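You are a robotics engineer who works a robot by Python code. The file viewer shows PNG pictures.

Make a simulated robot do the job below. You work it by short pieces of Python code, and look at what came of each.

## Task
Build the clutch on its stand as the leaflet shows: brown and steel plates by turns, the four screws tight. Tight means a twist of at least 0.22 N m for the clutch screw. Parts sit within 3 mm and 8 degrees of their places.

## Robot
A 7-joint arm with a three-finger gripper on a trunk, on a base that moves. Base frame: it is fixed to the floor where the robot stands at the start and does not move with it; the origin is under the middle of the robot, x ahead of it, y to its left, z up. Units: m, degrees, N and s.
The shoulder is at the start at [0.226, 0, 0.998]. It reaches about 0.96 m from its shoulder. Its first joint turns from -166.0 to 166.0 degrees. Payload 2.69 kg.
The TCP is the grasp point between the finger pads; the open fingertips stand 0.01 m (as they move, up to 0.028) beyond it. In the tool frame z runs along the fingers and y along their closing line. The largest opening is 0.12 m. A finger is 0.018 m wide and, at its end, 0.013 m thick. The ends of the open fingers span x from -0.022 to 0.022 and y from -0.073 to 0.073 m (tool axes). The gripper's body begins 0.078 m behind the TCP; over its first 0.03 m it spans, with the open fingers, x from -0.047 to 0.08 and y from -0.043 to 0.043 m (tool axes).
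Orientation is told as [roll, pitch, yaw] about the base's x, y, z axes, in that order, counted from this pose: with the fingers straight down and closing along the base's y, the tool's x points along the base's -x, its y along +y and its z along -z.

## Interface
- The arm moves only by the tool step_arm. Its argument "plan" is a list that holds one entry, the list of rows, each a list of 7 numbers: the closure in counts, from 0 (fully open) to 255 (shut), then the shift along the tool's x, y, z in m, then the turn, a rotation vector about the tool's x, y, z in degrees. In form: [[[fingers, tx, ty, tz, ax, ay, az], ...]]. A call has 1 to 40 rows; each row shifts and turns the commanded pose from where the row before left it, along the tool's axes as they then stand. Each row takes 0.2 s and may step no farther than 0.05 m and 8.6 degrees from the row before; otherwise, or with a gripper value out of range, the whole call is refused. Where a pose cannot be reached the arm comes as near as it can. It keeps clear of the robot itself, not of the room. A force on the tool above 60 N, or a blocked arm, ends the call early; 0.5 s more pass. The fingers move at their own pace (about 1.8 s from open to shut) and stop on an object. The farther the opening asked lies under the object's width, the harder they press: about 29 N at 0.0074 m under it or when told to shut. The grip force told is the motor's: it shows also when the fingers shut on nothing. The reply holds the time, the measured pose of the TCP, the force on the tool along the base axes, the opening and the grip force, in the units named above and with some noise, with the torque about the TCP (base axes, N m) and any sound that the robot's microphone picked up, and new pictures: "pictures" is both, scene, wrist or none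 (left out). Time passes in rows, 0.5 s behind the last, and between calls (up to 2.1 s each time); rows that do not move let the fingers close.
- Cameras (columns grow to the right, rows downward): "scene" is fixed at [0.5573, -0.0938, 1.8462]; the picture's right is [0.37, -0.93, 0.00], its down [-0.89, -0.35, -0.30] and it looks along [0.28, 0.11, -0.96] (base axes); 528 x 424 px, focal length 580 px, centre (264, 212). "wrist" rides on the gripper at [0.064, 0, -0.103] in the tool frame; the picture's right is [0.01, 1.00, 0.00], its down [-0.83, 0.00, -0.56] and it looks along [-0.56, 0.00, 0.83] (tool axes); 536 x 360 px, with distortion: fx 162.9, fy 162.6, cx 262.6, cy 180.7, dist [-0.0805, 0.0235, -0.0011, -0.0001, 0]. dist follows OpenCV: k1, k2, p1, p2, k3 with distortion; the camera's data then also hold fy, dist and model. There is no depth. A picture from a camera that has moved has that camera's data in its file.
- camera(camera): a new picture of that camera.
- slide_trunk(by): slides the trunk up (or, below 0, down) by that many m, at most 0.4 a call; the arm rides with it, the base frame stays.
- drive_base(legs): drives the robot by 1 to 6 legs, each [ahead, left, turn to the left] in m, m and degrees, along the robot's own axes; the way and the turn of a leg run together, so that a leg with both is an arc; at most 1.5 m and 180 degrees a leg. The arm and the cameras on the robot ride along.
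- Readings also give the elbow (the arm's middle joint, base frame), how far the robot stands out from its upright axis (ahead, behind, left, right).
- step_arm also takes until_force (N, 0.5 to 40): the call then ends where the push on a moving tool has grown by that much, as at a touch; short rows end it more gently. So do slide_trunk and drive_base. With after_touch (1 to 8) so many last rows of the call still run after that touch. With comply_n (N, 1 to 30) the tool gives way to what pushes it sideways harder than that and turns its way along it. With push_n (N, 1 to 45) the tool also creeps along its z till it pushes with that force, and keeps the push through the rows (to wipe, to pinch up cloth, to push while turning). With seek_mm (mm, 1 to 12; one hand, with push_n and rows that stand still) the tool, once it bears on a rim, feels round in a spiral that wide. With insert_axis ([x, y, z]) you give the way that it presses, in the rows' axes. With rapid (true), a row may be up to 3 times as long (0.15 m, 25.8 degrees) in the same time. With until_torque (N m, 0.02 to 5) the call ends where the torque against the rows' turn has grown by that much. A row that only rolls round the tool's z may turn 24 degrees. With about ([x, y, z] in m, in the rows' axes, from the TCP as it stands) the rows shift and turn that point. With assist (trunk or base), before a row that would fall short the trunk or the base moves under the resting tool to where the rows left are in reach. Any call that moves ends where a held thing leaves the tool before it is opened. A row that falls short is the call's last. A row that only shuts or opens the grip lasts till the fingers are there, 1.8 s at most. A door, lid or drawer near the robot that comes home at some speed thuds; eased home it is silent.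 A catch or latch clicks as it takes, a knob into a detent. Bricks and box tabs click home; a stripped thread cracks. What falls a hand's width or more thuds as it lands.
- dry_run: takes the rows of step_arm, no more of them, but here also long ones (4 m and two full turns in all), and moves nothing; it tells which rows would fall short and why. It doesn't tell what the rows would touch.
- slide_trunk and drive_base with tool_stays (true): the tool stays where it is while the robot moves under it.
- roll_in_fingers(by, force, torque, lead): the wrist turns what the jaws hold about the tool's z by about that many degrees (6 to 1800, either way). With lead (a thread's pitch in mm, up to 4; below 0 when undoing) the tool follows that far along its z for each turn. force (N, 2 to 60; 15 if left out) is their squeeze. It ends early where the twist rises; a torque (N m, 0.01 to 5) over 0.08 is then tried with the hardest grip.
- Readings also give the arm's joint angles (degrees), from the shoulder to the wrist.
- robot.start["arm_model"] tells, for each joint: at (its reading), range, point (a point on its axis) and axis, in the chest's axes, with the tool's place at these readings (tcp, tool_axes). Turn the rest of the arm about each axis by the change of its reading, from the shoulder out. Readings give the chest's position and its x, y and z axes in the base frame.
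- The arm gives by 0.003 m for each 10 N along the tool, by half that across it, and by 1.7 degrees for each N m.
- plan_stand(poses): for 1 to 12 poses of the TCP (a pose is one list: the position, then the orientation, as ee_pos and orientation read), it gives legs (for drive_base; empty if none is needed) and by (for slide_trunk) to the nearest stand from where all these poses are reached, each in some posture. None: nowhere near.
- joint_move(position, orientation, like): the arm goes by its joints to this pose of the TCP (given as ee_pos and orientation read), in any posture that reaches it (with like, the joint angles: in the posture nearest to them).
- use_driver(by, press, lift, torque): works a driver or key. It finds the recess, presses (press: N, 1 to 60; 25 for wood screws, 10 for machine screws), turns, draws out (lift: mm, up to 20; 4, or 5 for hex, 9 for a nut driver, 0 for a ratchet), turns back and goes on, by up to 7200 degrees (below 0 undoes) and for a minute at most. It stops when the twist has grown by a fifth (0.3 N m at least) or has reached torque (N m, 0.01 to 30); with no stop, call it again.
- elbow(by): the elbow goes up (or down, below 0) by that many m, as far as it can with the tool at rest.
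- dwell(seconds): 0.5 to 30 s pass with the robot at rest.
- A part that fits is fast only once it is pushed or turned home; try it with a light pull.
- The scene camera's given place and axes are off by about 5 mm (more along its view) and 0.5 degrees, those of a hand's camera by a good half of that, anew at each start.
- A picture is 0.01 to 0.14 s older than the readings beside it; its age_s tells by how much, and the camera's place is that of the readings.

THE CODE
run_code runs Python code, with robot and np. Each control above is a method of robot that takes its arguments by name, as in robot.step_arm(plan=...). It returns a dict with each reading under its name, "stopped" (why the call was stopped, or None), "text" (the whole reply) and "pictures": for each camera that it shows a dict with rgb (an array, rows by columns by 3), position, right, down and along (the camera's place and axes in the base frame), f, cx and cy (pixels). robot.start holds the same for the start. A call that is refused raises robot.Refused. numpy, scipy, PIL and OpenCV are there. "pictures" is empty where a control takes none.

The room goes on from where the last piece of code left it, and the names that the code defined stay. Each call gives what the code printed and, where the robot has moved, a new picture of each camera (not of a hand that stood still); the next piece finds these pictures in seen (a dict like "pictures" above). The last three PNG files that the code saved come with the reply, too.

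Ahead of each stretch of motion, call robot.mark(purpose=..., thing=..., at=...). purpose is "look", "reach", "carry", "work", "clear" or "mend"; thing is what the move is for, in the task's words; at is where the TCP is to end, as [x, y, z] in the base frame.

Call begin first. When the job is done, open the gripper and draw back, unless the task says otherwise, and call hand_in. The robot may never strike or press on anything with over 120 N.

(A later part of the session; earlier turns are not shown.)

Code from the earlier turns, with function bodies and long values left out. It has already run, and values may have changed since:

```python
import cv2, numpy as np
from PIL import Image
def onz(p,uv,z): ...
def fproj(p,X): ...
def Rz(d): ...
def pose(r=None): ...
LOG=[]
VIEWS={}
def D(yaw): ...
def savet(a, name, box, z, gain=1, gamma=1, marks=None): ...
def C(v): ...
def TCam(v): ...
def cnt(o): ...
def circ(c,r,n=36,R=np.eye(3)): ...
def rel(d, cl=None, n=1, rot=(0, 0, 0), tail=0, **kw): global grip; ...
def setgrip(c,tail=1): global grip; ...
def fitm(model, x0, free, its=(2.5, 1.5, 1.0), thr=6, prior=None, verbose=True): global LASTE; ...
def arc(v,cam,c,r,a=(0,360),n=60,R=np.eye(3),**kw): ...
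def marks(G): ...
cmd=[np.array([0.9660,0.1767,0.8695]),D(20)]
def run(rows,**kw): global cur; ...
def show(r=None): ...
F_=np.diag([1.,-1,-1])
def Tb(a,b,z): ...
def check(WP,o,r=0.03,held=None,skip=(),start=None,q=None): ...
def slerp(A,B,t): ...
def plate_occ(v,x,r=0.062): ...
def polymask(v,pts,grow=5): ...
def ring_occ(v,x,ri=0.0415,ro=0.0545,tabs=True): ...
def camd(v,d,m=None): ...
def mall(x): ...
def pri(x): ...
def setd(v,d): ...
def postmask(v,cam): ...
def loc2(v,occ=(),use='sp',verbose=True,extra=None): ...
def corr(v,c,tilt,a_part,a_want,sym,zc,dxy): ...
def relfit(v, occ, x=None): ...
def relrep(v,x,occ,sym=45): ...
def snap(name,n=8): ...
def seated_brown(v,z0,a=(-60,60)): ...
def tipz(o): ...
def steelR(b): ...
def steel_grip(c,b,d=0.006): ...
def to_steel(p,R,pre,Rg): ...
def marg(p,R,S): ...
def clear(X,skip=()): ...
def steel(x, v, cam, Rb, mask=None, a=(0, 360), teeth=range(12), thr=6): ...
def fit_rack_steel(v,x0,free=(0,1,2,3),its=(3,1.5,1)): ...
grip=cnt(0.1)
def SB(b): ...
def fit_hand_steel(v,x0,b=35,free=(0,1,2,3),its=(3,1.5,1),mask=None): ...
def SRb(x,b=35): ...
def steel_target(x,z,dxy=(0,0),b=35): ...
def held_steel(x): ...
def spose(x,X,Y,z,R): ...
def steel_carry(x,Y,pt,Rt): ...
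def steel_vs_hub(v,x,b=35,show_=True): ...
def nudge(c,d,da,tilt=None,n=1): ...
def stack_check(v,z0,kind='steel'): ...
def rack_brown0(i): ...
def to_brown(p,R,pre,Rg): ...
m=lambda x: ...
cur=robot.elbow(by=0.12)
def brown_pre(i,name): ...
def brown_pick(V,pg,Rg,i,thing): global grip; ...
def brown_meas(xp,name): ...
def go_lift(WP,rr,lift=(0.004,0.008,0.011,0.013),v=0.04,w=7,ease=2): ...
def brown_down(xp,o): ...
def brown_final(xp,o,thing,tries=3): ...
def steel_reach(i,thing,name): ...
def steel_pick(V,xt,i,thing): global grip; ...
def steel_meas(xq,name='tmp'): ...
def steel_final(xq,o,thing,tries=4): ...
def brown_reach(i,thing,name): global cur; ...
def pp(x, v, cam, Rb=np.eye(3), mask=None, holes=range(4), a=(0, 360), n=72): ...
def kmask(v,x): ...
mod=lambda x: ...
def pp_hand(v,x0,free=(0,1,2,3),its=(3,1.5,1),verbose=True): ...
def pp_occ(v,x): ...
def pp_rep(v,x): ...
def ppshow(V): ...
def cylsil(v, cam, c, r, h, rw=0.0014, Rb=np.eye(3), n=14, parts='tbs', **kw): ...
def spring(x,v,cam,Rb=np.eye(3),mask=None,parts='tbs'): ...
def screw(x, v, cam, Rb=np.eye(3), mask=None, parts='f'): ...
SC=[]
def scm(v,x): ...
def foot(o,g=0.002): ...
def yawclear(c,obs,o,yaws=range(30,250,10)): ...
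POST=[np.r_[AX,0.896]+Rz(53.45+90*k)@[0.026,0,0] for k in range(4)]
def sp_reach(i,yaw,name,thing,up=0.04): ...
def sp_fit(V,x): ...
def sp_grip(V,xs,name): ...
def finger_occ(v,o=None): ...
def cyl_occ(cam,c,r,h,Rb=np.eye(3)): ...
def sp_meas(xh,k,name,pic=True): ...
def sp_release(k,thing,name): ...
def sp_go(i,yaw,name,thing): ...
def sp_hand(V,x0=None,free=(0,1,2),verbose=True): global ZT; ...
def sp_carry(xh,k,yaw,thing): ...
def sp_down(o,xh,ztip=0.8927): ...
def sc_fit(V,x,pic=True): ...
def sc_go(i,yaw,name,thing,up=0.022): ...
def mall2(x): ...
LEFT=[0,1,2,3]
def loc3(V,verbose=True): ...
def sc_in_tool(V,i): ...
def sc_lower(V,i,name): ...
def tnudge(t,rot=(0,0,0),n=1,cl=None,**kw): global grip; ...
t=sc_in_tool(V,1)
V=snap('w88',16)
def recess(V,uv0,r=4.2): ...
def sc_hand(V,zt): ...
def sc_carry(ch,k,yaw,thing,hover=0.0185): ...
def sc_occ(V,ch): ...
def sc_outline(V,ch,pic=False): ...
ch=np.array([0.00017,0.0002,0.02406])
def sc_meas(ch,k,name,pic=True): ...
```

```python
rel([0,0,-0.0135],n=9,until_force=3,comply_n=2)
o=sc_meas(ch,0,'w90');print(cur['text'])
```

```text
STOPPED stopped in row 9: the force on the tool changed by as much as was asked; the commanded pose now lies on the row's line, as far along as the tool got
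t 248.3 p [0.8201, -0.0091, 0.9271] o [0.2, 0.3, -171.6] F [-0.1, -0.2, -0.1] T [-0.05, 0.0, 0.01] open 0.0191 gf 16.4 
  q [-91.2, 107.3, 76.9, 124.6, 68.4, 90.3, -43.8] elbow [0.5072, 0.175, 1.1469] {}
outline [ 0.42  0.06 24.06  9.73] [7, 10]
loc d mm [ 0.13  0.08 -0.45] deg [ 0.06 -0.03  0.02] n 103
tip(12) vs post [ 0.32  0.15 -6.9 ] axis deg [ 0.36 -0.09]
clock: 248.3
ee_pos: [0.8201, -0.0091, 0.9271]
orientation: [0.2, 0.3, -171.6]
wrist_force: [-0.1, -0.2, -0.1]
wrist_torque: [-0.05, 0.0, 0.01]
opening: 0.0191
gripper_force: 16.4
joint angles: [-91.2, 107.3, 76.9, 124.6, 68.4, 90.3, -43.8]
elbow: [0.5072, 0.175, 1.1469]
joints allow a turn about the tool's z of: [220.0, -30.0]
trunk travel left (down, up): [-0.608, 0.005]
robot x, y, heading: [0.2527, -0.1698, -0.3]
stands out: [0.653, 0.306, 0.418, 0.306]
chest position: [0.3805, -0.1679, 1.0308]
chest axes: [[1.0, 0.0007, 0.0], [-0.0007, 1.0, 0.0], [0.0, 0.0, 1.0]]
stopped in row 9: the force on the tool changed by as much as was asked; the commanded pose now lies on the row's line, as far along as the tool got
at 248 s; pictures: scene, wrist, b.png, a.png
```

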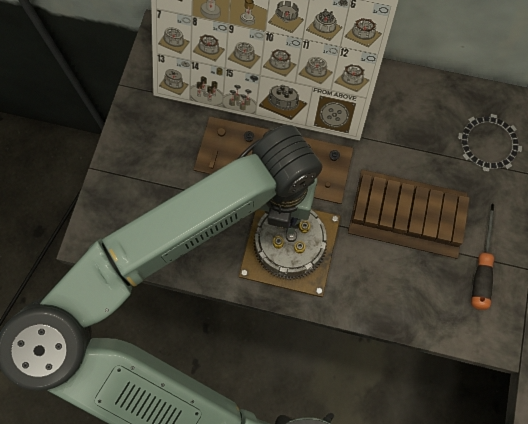

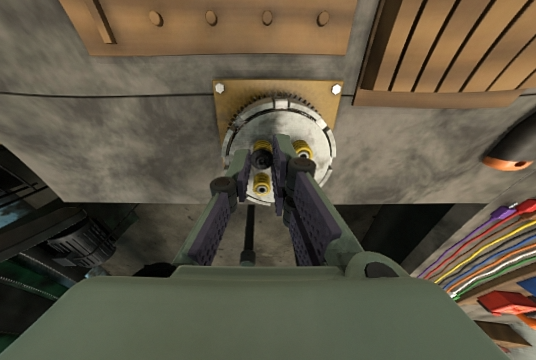

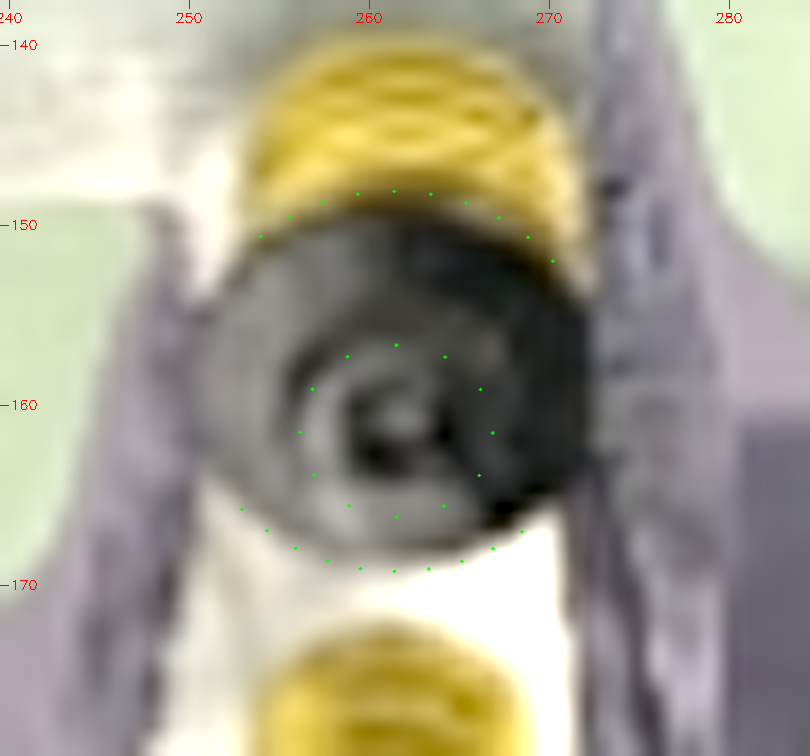

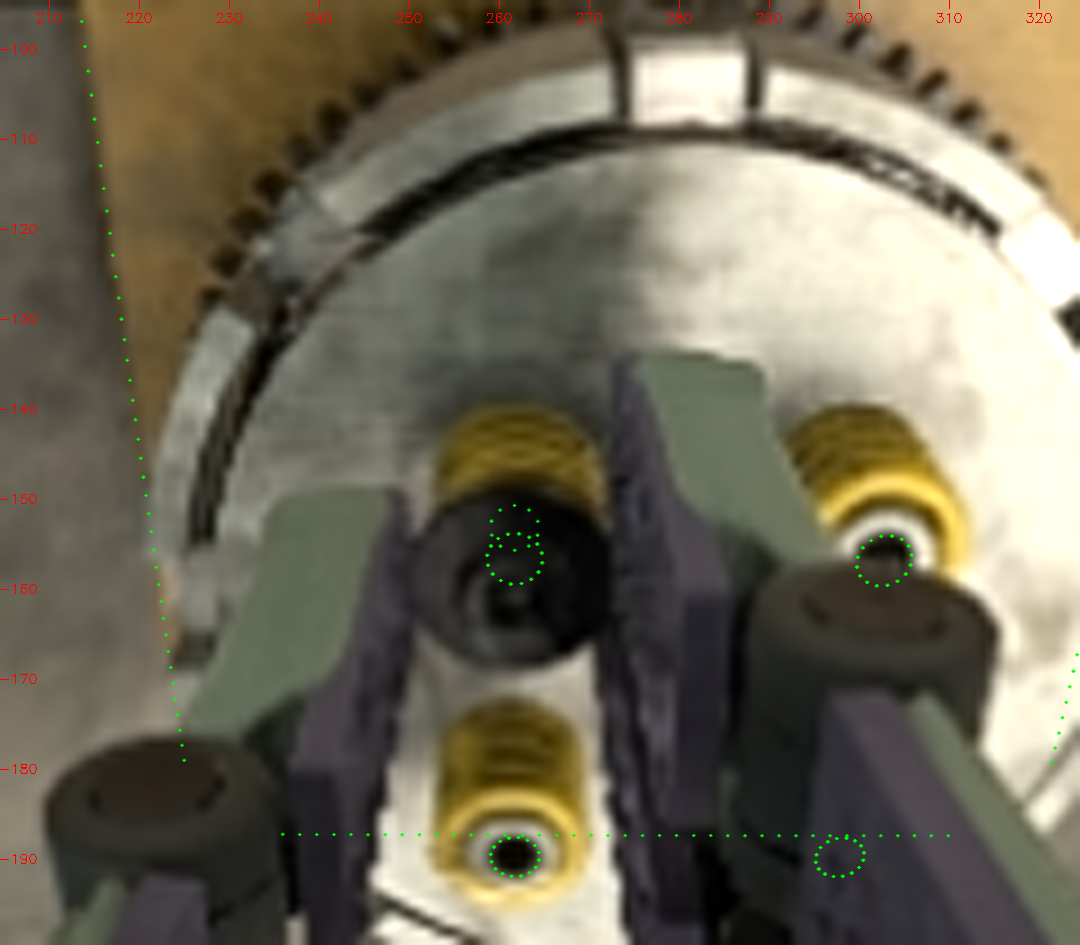

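```python
for a in (-30,-45,-60,-90,-120,200,215,225,240):
    n=int(np.ceil(abs(a)/20));print(a,robot.dry_run(plan=[[[float(grip),0,0,0,0,0,a/n]]*n])['text'][:400])
print(robot.start['arm_model'])
for r in LOG[-60:]:
    print(r['joint angles'][3:],r["joints allow a turn about the tool's z of"],end='; ')
```

```text
-30 every row is in reach
-45 every row is in reach
-60 every row is in reach
-90 every row is in reach
-120 every row is in reach
200 every row is in reach
215 every row is in reach
225 every row is in reach
240 would fall short: row 12 (row 12: joint 6, 7 at its end (1 is at the shoulder); short by 0.001 m and 16.0 degrees; another posture of the arm reaches the last pose; with assist the robot looks for a place from which the rows are in reach)
{'at': [46.43, 117.8, -52.86, 109.02, -48.95, 110.63, -100.12], 'range': [[-164.0, 164.0], [-66.0, 124.0], [-147.0, 147.0], [2.0, 147.0], [-164.0, 164.0], [-115.0, 115.0], [-172.0, 172.0]], 'point': [[0.1, 0.0, 0.1], [0.1, 0.0, 0.0], [0.1658, -0.0692, 0.0504], [0.333, -0.2042, 0.1867], [0.3766, -0.1108, 0.2491], [0.4168, 0.1148, 0.3355], [0.4168, 0.1148, 0.2655]], 'axis': [[0.0, 0.0, -1.0], [-0.7245, -0.6892, 0.0], [0.6097, -0.6409, 0.4663], [-0.6937, -0.1468, 0.7052], [0.1639, 0.9212, 0.353], [-0.9845, 0.1754, -0.0006], [0.0007, 0.0005, -1.0]], 'slides': [False, False, False, False, False, False, False], 'tcp': [0.4169, 0.1149, 0.1001], 'tool_axes': [[-1.0, -0.0004, -0.0007], [-0.0004, 1.0, 0.0005], [0.0007, 0.0005, -1.0]]}
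[132.3, 71.6, 87.3, -59.4] [230.0, -60.0]; [132.3, 71.5, 87.4, -58.8] [230.0, -60.0]; [132.3, 71.5, 87.4, -58.8] [230.0, -60.0]; [83.9, 73.4, 115.3, 16.2] [150.0, -190.0]; [87.4, 75.0, 112.9, 15.8] [150.0, -190.0]; [87.2, 75.0, 113.0, 15.8] [150.0, -190.0]; [124.6, 62.6, 87.7, 47.6] [130.0, -150.0]; [125.0, 64.1, 86.5, 48.9] [130.0, -160.0]; [125.5, 64.3, 86.4, 48.9] [130.0, -160.0]; [125.4, 64.2, 86.6, 48.9] [130.0, -160.0]; [125.2, 64.2, 86.6, 49.0] [130.0, -160.0]; [125.5, 64.5, 86.2, 48.4] [130.0, -160.0]; [125.5, 64.5, 86.2, 48.4] [130.0, -160.0]; [99.2, -4.1, 60.8, -5.3] [220.0, -200.0]; [100.7, -4.0, 56.6, -5.6] [220.0, -200.0]; [101.2, -3.9, 56.3, -5.4] [220.0, -200.0]; [130.5, 67.0, 90.7, -57.8] [230.0, -40.0]; [131.3, 70.2, 88.6, -59.1] [230.0, -50.0]; [131.6, 70.4, 88.4, -59.3] [230.0, -50.0]; [131.7, 70.4, 88.5, -58.6] [230.0, -50.0]; [131.7, 70.4, 88.5, -58.5] [230.0, -50.0]; [99.9, 85.8, 93.9, 1.2] [170.0, -170.0]; [100.3, 87.8, 91.7, 0.9] [170.0, -170.0]; [100.5, 88.1, 91.5, 0.8] [170.0, -170.0]; [100.5, 88.1, 91.5, 0.8] [170.0, -170.0]; [129.3, 69.4, 89.4, -48.2] [220.0, -40.0]; [129.7, 69.6, 89.3, -48.4] [220.0, -40.0]; [130.8, 72.6, 87.5, -48.9] [220.0, -60.0]; [130.8, 72.6, 87.4, -48.9] [220.0, -60.0]; [101.1, 78.5, 87.5, -33.4] [200.0, -140.0]; [102.1, 79.6, 86.4, -34.2] [200.0, -140.0]; [102.1, 79.6, 86.4, -34.1] [200.0, -140.0]; [125.1, 65.8, 91.4, -49.0] [230.0, -20.0]; [126.3, 68.4, 89.6, -49.6] [230.0, -30.0]; [126.3, 68.4, 89.6, -49.6] [230.0, -30.0]; [102.5, 77.9, 87.2, -40.5] [210.0, -130.0]; [102.5, 79.1, 86.2, -40.4] [210.0, -130.0]; [102.5, 79.1, 86.2, -40.4] [210.0, -130.0]; [131.6, 64.2, 90.6, -51.4] [230.0, -20.0]; [131.0, 64.2, 90.8, -51.0] [230.0, -20.0]; [132.5, 67.0, 89.0, -51.3] [230.0, -30.0]; [132.4, 66.9, 89.0, -51.3] [230.0, -30.0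]; [95.1, 84.9, 95.4, 40.5] [130.0, -210.0]; [95.3, 86.3, 94.3, 40.7] [130.0, -210.0]; [95.3, 86.3, 94.3, 40.7] [130.0, -210.0]; [129.4, 68.2, 98.7, 42.0] [130.0, -70.0]; [130.9, 70.8, 97.3, 41.6] [130.0, -80.0]; [131.3, 71.1, 97.0, 41.5] [130.0, -80.0]; [94.6, 81.9, 92.1, 65.9] [100.0, -240.0]; [94.6, 82.9, 90.8, 66.2] [100.0, -240.0]; [94.6, 82.9, 90.7, 66.2] [100.0, -240.0]; [122.8, 68.1, 95.6, 45.3] [130.0, -40.0]; [124.5, 70.8, 93.8, 44.7] [130.0, -60.0]; [124.6, 70.8, 93.8, 44.7] [130.0, -60.0]; [90.6, 78.1, 86.9, 18.1] [150.0, -200.0]; [90.0, 78.6, 86.8, 17.5] [150.0, -200.0]; [90.0, 78.6, 86.7, 17.8] [150.0, -200.0]; [90.0, 78.6, 86.7, 17.8] [150.0, -200.0]; [124.0, 67.3, 91.1, -43.6] [220.0, -30.0]; [124.6, 68.4, 90.3, -43.8] [220.0, -30.0];
at 248 s; pictures: scene, wrist
```

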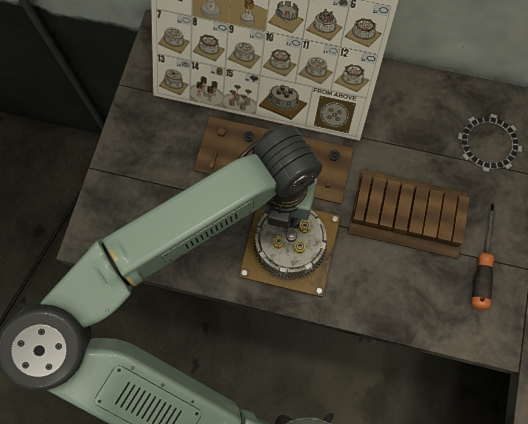

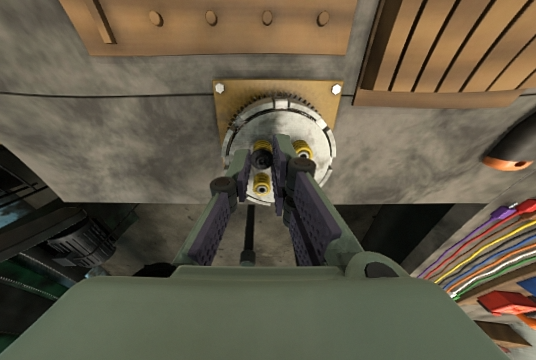

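```python
robot.mark(purpose='work',thing='first screw',at=[float(POST[0][0]),float(POST[0][1]),0.922])
run([[float(grip),0,0,0,0,0,20.0]]*10+[[float(grip),0,0,0,0,0,0]]*2,push_n=2.5,comply_n=2,until_torque=0.12);show();print(cur['text'][-400:])
o=sc_meas(ch,0,'w91')
```

```text
t 250.8 p [0.8212, -0.009, 0.9265] o [-0.2, -0.6, -11.6] F [0.5, -1.0, 3.5] T [-0.02, 0.04, 0.03] open 0.0191 gf 17.0 
  q [-84.3, 86.2, 66.0, 124.7, 79.1, 111.2, 149.9] elbow [0.5492, 0.1861, 1.0235] {'mean force': [0.22, -0.72, 1.71]}
int angles: [-84.3, 86.2, 66.0, 124.7, 79.1, 111.2, 149.9]
elbow: [0.5492, 0.1861, 1.0235]
joints allow a turn about the tool's z of: [20.0, -230.0]
trunk travel left (down, up): [-0.608, 0.005]
robot x, y, heading: [0.2527, -0.1698, -0.3]
stands out: [0.616, 0.306, 0.425, 0.306]
chest position: [0.3803, -0.1679, 1.0309]
chest axes: [[1.0, 0.0008, 0.0003], [-0.0008, 1.0, 0.0], [-0.0003, 0.0, 1.0]]
outline [ 0.45  0.21 24.06  9.63] [10, 10]
loc d mm [-0.82  0.13 -0.28] deg [0.02 0.07 0.03] n 132
tip(12) vs post [ 0.23  0.57 -7.34] axis deg [ 0.48 -0.3 ]
at 251 s; pictures: scene, wrist, b.png, a.png
```

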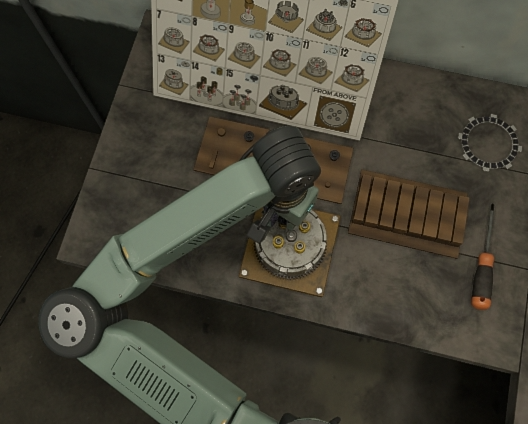

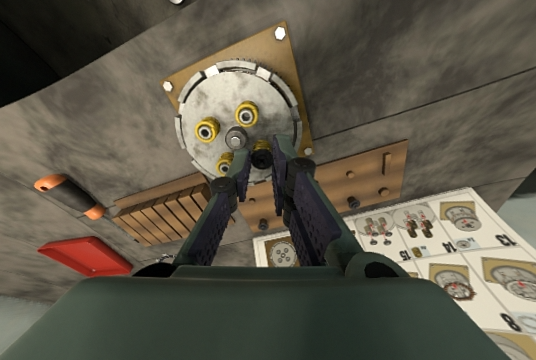

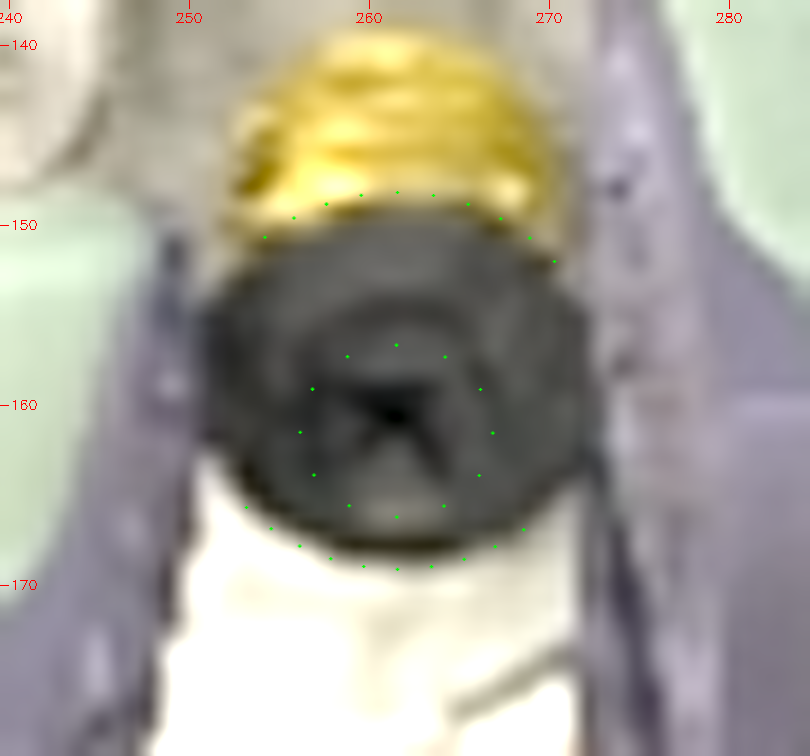

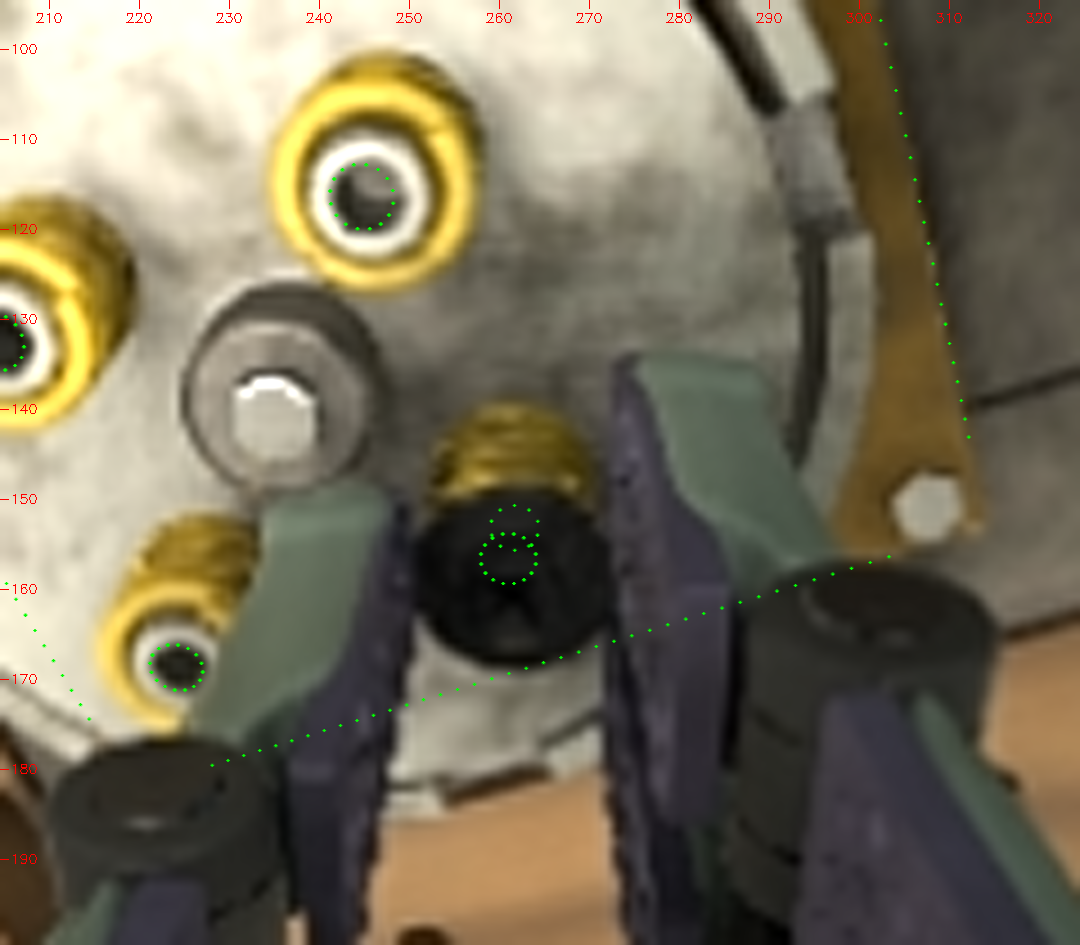

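```python
def sync(r):
    global cur,grip
    cur=r;LOG.append(r);cmd[0],cmd[1]=pose();show();print('  ',r['stopped'])
r=robot.roll_in_fingers(by=720,force=15,lead=0.9);sync(r);print(r['text'])
grip=cnt(cur['opening'])
def sc_height(k,name,z0,pic=True):
    V=snap(name,12);occ=finger_occ(V)+[cyl_occ(C(V),np.r_[POST[j][:2],z_],0.0108,0.002) for j,z_ in list(DONE.items())+[(k,z0)]]
    G=loc2(V,occ,'sp',verbose=False);cam=C(V);ones=np.ones(V['f32'].shape[:2],bool);p,R=V['ee'];Rb=R@F_;Rb=Rz(np.degrees(np.arctan2(Rb[1,0],Rb[0,0])))
    mod=lambda x:[arc(V,cam,x[:3]-[0,0,0.0015],x[3],(-55,55),10,Rb,thr=5,mask=ones),arc(V,cam,x[:3],x[3],(125,235),10,Rb,thr=5,mask=ones)]
    x=fitm(mod,np.r_[POST[k][:2],z0,0.0097],[2],its=(2.5,1.5),verbose=False);x2=fitm(mod,x,[0,1,3],its=(1,),verbose=False)
    print('flange top z',x[2].round(5),'gap mm',((x[2]-0.8975)*1e3).round(2),'in tool',(R.T@(x2[:3]-p)*1e3).round(2),'r',(x2[3]*1e3).round(2),'tips z',round(p[2]-tipz(0.02),4))
    if pic: savet(V['f32'],'a.png',(205,95,325,200),9,1.5,0.8,marks=marks(G)+marks(mod(x)))
    return x[2],R.T@(x2[:3]-p)
DONE={}
z,t=sc_height(0,'w92',0.900)
```

```text
t 301.2 p [0.8209, -0.0092, 0.9244] o [-0.4, -0.4, -12.1] F [-0.4, -0.4, -0.4] T [-0.04, -0.01, -0.01] open 0.049 gf 0.1 
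  q [-82.6, 82.5, 63.8, 124.6, 80.8, 115.1, 149.9] elbow [0.5594, 0.1828, 1.0011] {'mean force': [0.22, -0.05, -0.08], 'fingers rolled': 720.0, 'strokes': 5}
   None
clock: 301.2
ee_pos: [0.8209, -0.0092, 0.9244]
orientation: [-0.4, -0.4, -12.1]
wrist_force: [-0.4, -0.4, -0.4]
mean force: [0.22, -0.05, -0.08]
wrist_torque: [-0.04, -0.01, -0.01]
opening: 0.049
gripper_force: 0.1
joint angles: [-82.6, 82.5, 63.8, 124.6, 80.8, 115.1, 149.9]
elbow: [0.5594, 0.1828, 1.0011]
trunk travel left (down, up): [-0.606, 0.008]
robot x, y, heading: [0.2527, -0.1698, -0.3]
stands out: [0.617, 0.306, 0.425, 0.306]
chest position: [0.3802, -0.1685, 1.0286]
chest axes: [[1.0, 0.0007, 0.0], [-0.0007, 1.0, 0.0], [0.0, 0.0, 1.0]]
fingers rolled: 720.0
strokes: 5
flange top z 0.8999 gap mm 2.4 in tool [ 0.81  0.18 23.77] r 9.73 tips z 0.8959
at 301 s; pictures: scene, wrist, a.png
```

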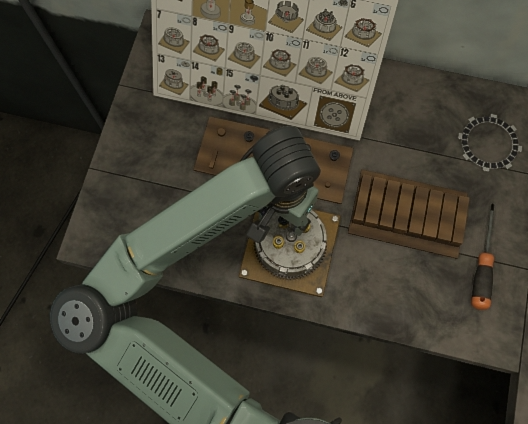

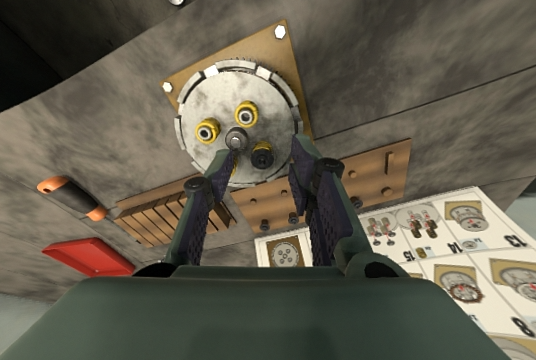

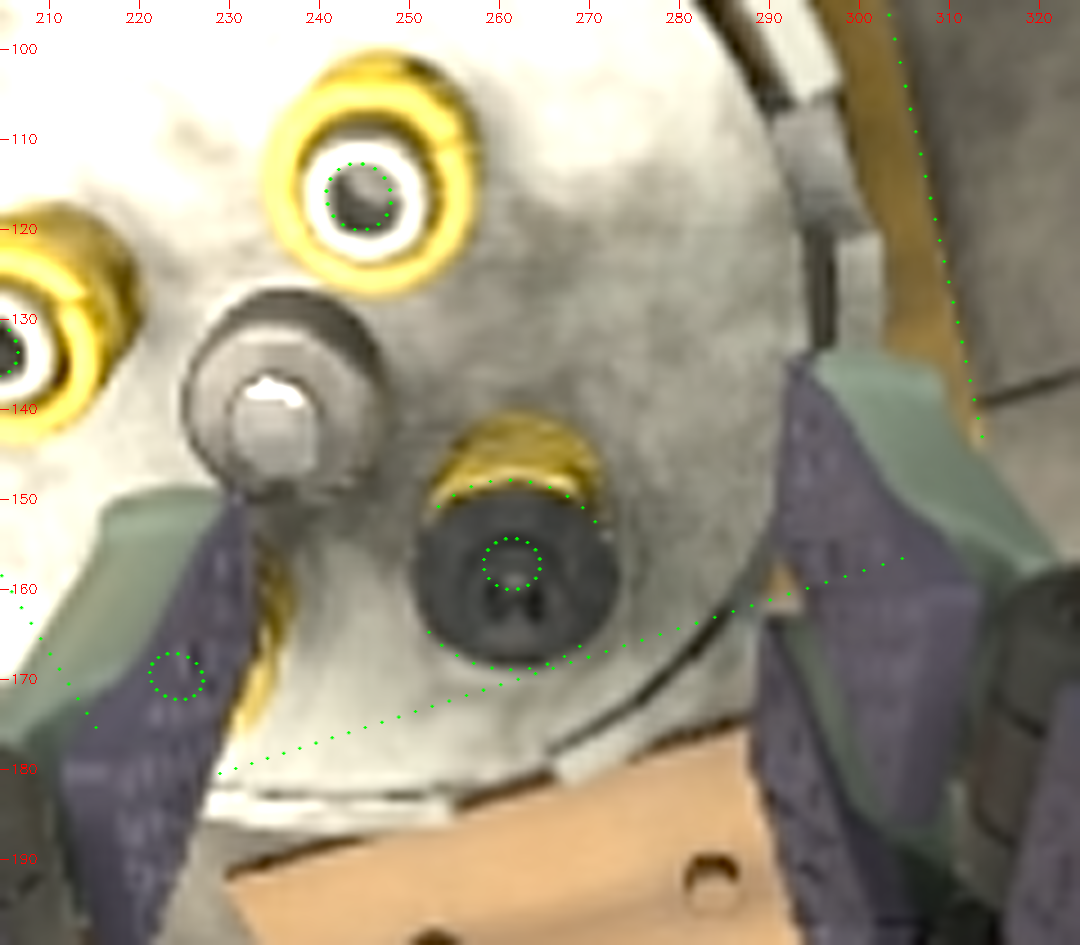

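```python
ims=[]
for nm,i in (('w86',3),('w85',3),('w69',3),('w75',1),('w80',2),('w4',0)):
    v=VIEWS[nm];cam=C(v);uv=fproj(cam,SC[i][:3])[0].round().astype(int);uv=np.clip(uv,22,[513,337])
    box=(uv[0]-22,uv[1]-22,uv[0]+22,uv[1]+22)
    mk=[fproj(cam,circ(SC[i][:3]+[0,0,z_],r_,12)) for z_,r_ in((0,0.005),(0.0035,0.005),(0,0.0099))]
    ims.append(savet(v['f32'],None,box,13,1.6,0.8,marks=mk))
Image.fromarray(np.vstack([np.hstack(ims[:3]),np.hstack(ims[3:])])).save('a.png')
```

```text
at 301 s; pictures: a.png
```

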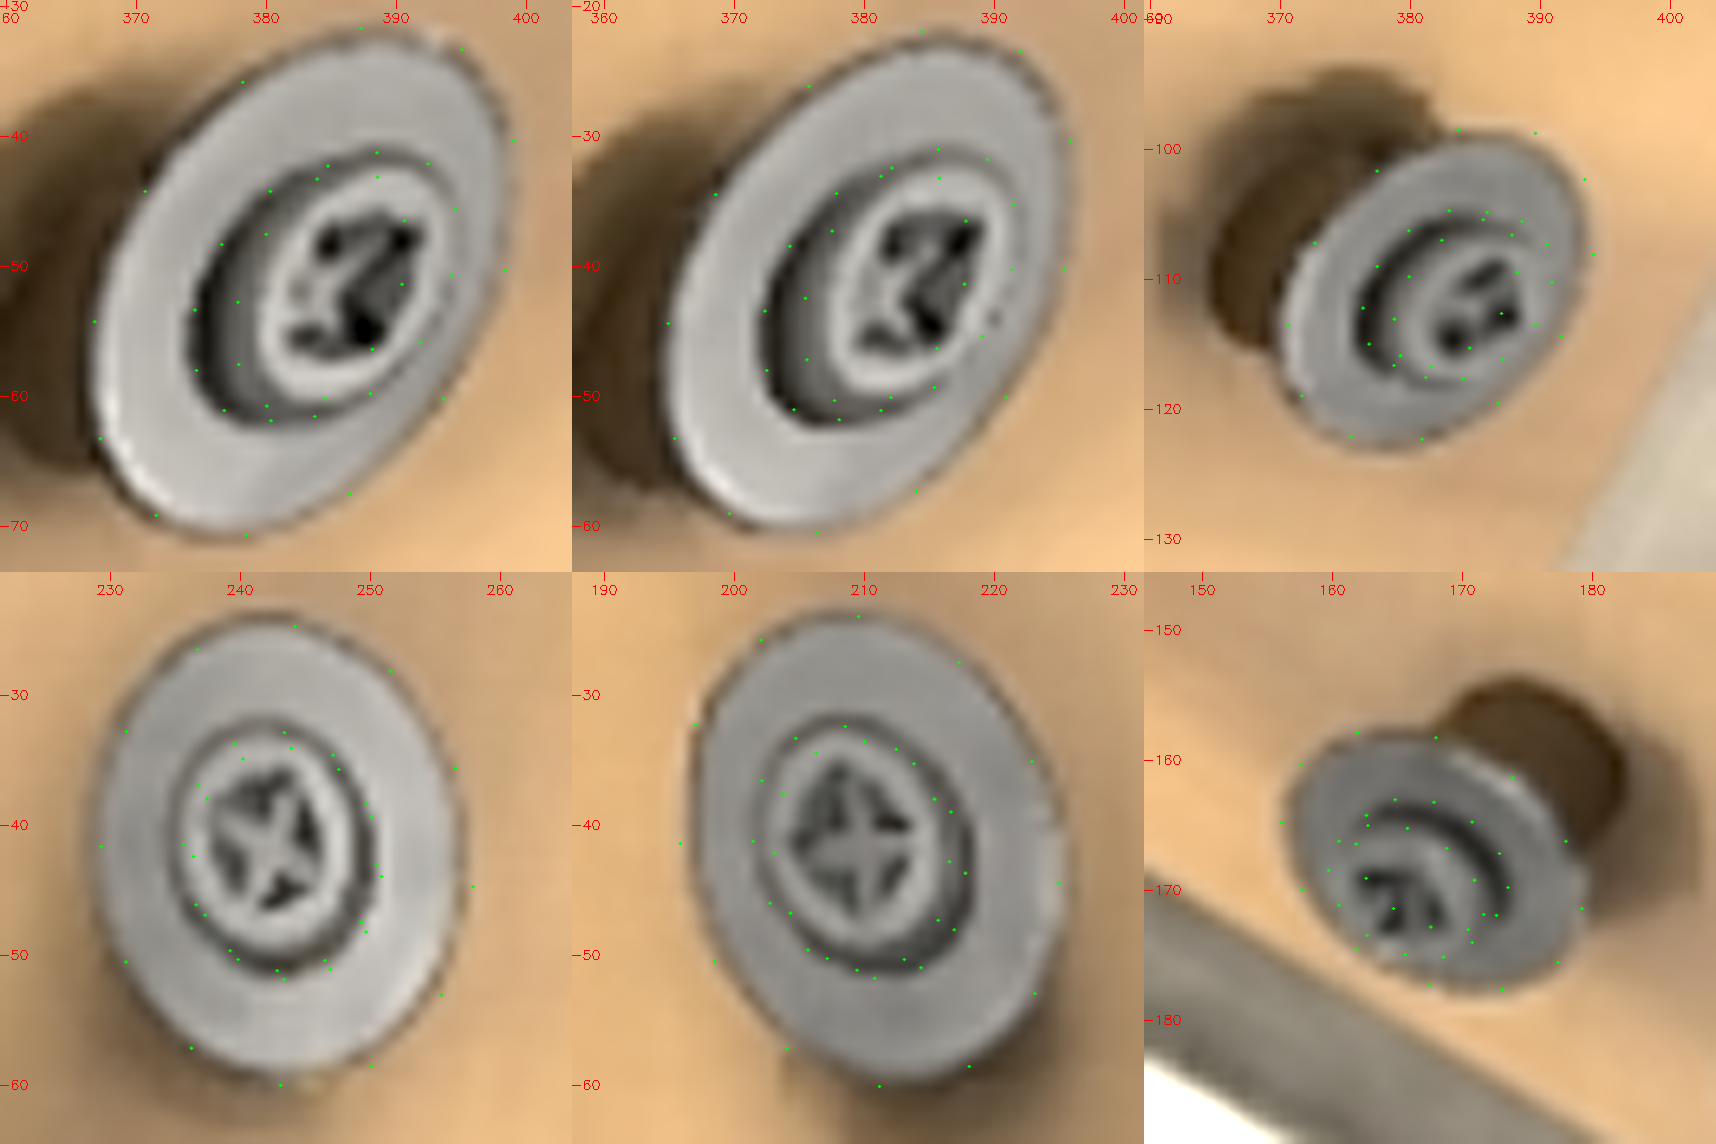

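```python
p,R=pose()
grip=cnt(0.03)
rows=[[float(grip),0.0003,-0.0007,-0.0058,0,0,0]]
grip=cnt(0.0135)
rows+=[[float(grip),0,0,0,0,0,-23.5]]*9
run(rows);show()
V=snap('w93',12);G=loc2(V,finger_occ(V)+[cyl_occ(C(V),np.r_[POST[0][:2],0.9],0.0108,0.002)],'sp');p,R=V['ee']
print('post axis in tool',(R.T@(np.r_[POST[0][:2],0.8999]-p)*1e3).round(2),'tip',tipz(cur['opening']))
savet(V['f32'],'a.png',(225,125,305,195),12,1.8,0.8,marks=marks(G))
```

```text
t 303.7 p [0.8213, -0.0104, 0.9293] o [0.4, 0.2, -160.4] F [-0.1, -0.4, 0.1] T [0.0, -0.05, -0.01] open 0.0139 gf 0.2 
  q [-91.5, 108.9, 77.0, 124.4, 67.0, 89.0, -54.5] elbow [0.506, 0.1698, 1.1526] {}
loc d mm [-0.37 -0.7  -0.78] deg [-0.14 -0.03  0.  ] n 89
post axis in tool [-0.08 -2.07 28.6 ] tip 0.02731515419955568
at 304 s; pictures: scene, wrist, a.png
```

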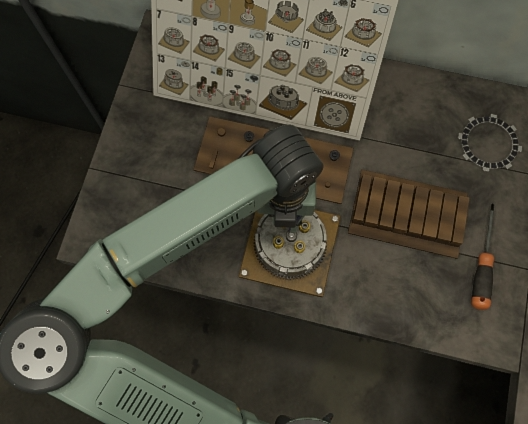

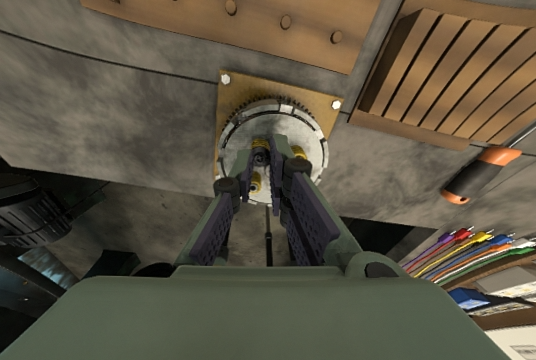

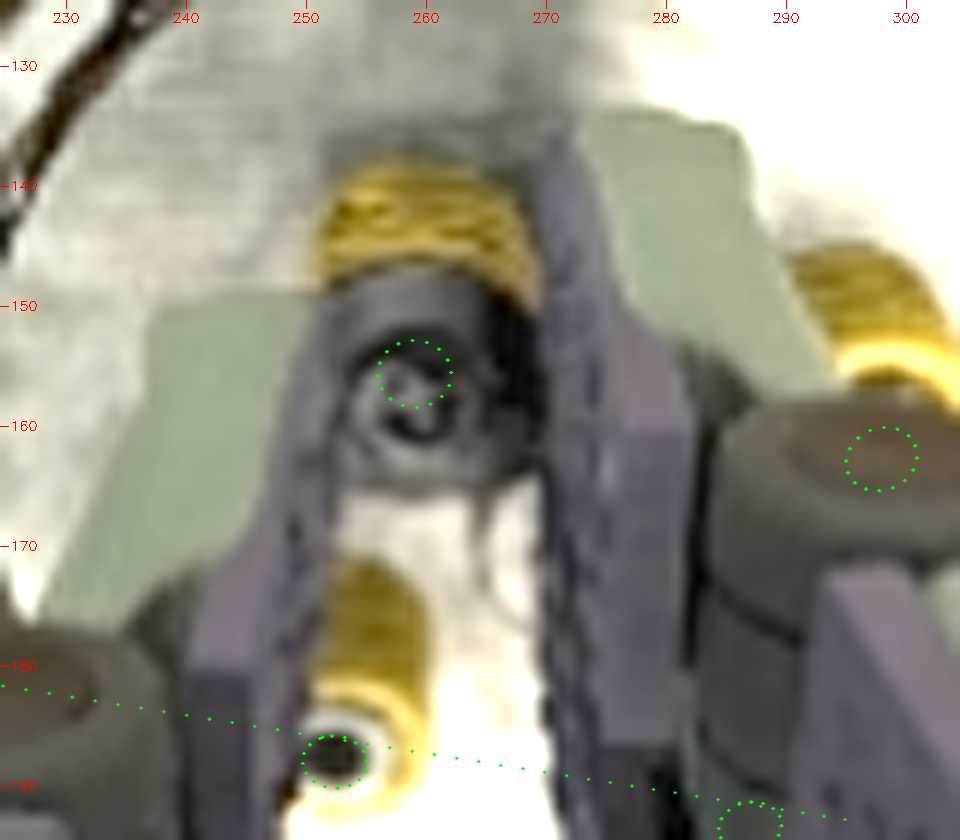

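```python
run([[float(grip),0,-0.0028,0,0,0,0]]+[[float(grip),0,0,0.0007,0,0,0]]*5+[[float(grip),0,0,0,0,0,0]],until_force=2);show()
def sc_axis(k,name,z0,pic=True):
    V=snap(name,12);occ=finger_occ(V)+[cyl_occ(C(V),np.r_[POST[j][:2],z_+0.002],0.0108,0.004) for j,z_ in list(DONE.items())+[(k,z0)]]
    G=loc2(V,occ,'sp',verbose=False);p,R=V['ee'];t=R.T@(np.r_[POST[k][:2],z0]-p)
    print('post axis in tool',(t*1e3).round(2),'tips z',round(p[2]-tipz(cur['opening']),5),'tilt',np.degrees(R[:2,2]).round(2))
    if pic: savet(V['f32'],'a.png',(225,125,305,195),12,1.8,0.8,marks=marks(G)+[fproj(C(V),circ(np.r_[POST[k][:2],z0],0.0099,24))])
    return t
t=sc_axis(0,'w94',0.8999)
```

```text
STOPPED stopped in row 7: the force on the tool changed by as much as was asked; the commanded pose now lies on the row's line, as far along as the tool got
t 305.7 p [0.8204, -0.0088, 0.9267] o [0.5, 0.3, -160.6] F [0.6, 0.3, 0.0] T [-0.02, -0.02, -0.01] open 0.0139 gf 0.0 
  q [-92.0, 108.7, 77.2, 124.6, 67.4, 88.9, -53.8] elbow [0.5018, 0.1705, 1.1493] {}
post axis in tool [ 0.9   1.29 26.18] tips z 0.89873 tilt [ 0.88 -0.41]
at 306 s; pictures: scene, wrist, a.png
```

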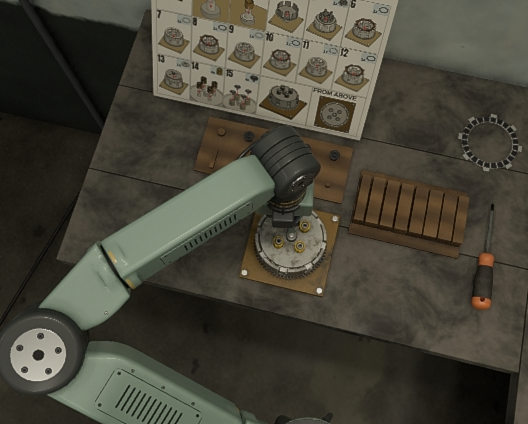

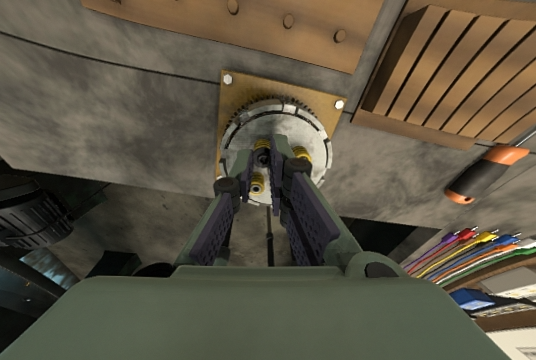

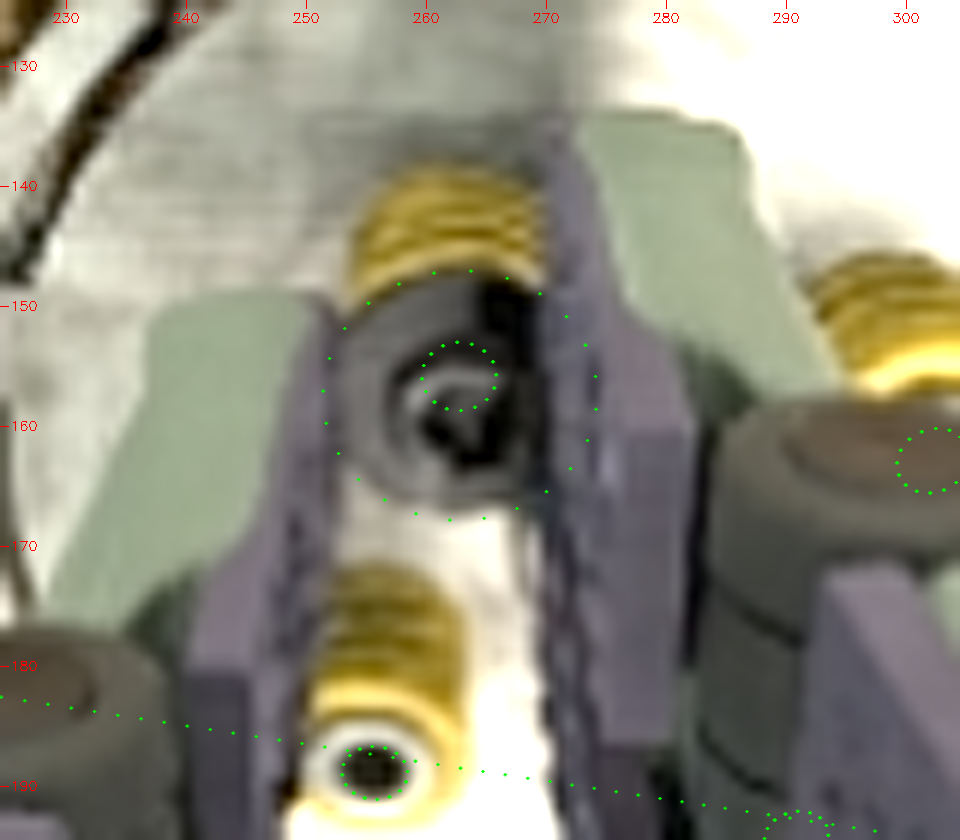

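```python
grip=cnt(0.0045)
rows=[[float(grip),0,0,0,0,0,0]]*2+[[float(grip),0,0,0,0,0,24.0]]*8
try:
    r=robot.step_arm(plan=[rows],comply_n=2,until_torque=0.12,about=[0,0.0009,0])
except robot.Refused as e:
    print('refused',e);r=robot.step_arm(plan=[rows],comply_n=2,until_torque=0.12)
sync(r)
t=sc_axis(0,'w95',0.8986)
```

```text
t 308.7 p [0.8197, -0.0102, 0.9266] o [-0.5, -0.5, 7.1] F [0.8, -0.2, -0.1] T [-0.03, -0.03, 0.03] open 0.0076 gf 8.1 
  q [-84.7, 87.4, 66.4, 124.6, 78.2, 110.2, 131.4] elbow [0.5442, 0.185, 1.0271] {}
   None
post axis in tool [-0.01  0.64 27.65] tips z 0.89962 tilt [ 0.52 -0.38]
at 309 s; pictures: scene, wrist, a.png
```

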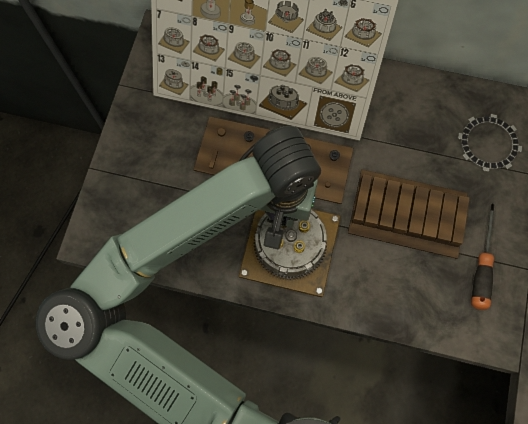

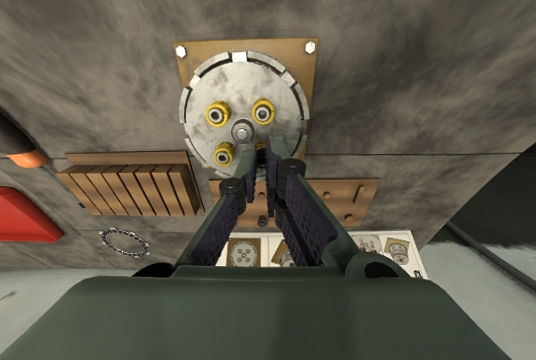

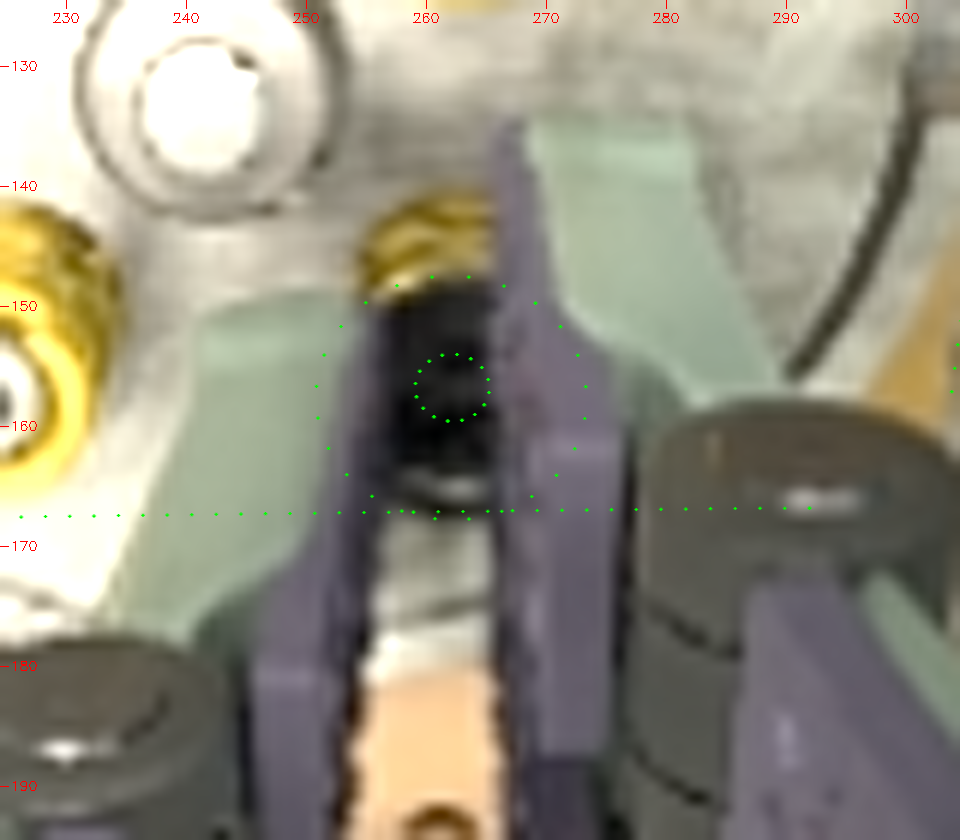

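```python
EC=[0,0.0009,0]
def stroke(dz=0.00045,n=8,a=24.0,cl=0.002,op=0.0145,dxy=(0,0),tq=0.12):
    global grip
    o_=cnt(op);grip=cnt(cl)
    rows=[[o_,0,0,0,0,0,0]]+[[o_,0,0,0,0,0,-a]]*n+[[o_,float(dxy[0]),float(dxy[1]),float(dz),0,0,0]]+[[grip,0,0,0,0,0,0]]+[[grip,0,0,0,0,0,a]]*n
    r=robot.step_arm(plan=[rows],comply_n=2,until_torque=tq,about=EC);sync(r);return r['stopped']
s=stroke();t=sc_axis(0,'w96',0.8982)
```

```text
t 314.2 p [0.8195, -0.01, 0.9247] o [-0.5, -0.2, 7.2] F [-0.2, 0.0, 0.3] T [0.02, -0.01, 0.04] open 0.0076 gf 29.1 
  q [-84.9, 87.6, 66.6, 124.6, 78.1, 109.9, 131.3] elbow [0.5464, 0.1855, 1.0274] {}
   None
post axis in tool [ 0.21  1.   27.07] tips z 0.89864 tilt [ 0.24 -0.21]
at 314 s; pictures: scene, wrist, a.png
```

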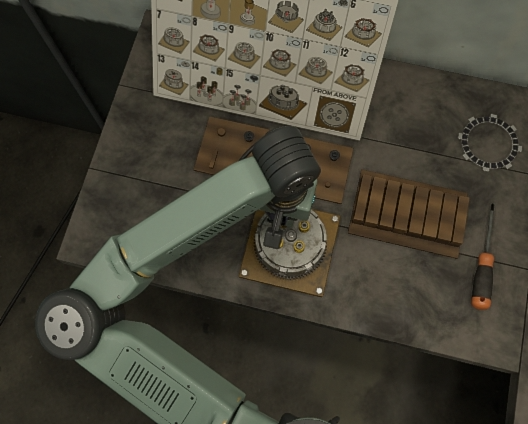

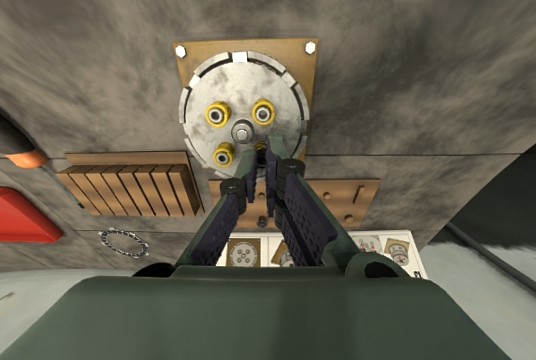

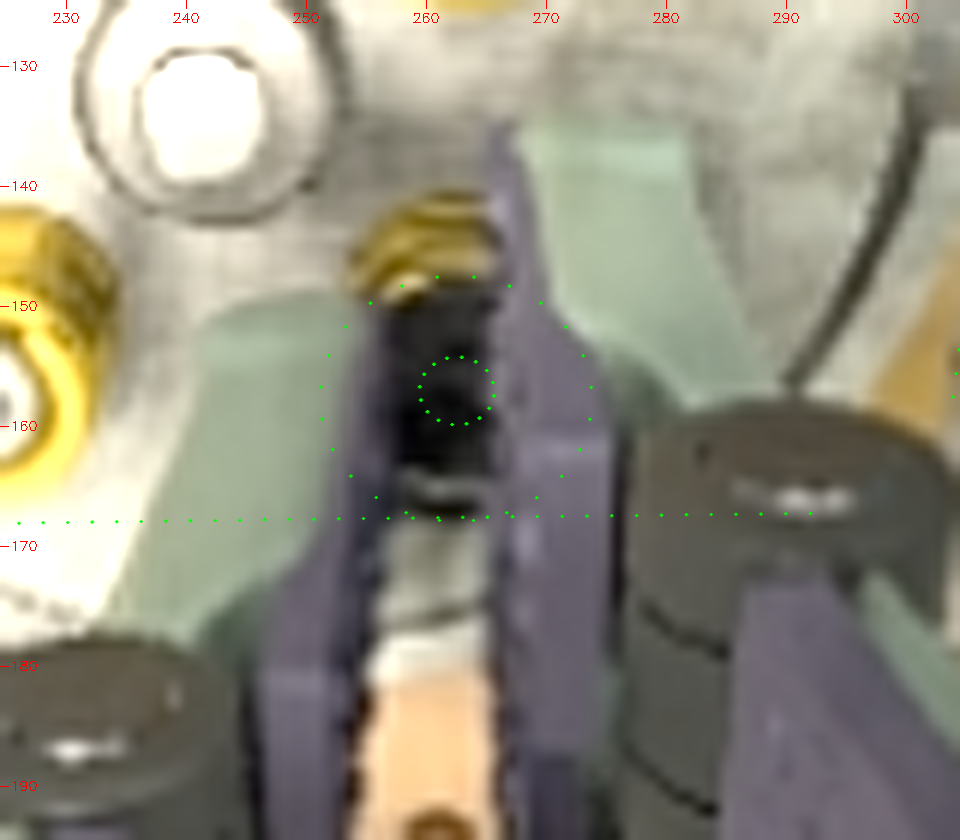

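```python
z0=0.8982
for i in range(3):
    s=stroke();z0-=0.00045;t=sc_axis(0,'tmp',z0)
    if s or not 0.0068<cur['opening']<0.009: break
```

```text
t 319.8 p [0.8197, -0.0104, 0.9247] o [-0.7, -0.2, 31.7] F [0.9, -0.6, -0.2] T [-0.03, -0.02, 0.08] open 0.008 gf 29.1 
  q [-85.8, 89.8, 67.9, 124.7, 77.1, 107.4, 107.4] elbow [0.5383, 0.1911, 1.0413] {}
   stopped in row 19: the torque grew by the amount asked; the commanded pose is now the measured one
post axis in tool [-0.04  1.36 27.47] tips z 0.89855 tilt [ 0.34 -0.28]
at 320 s; pictures: scene, wrist, a.png
```

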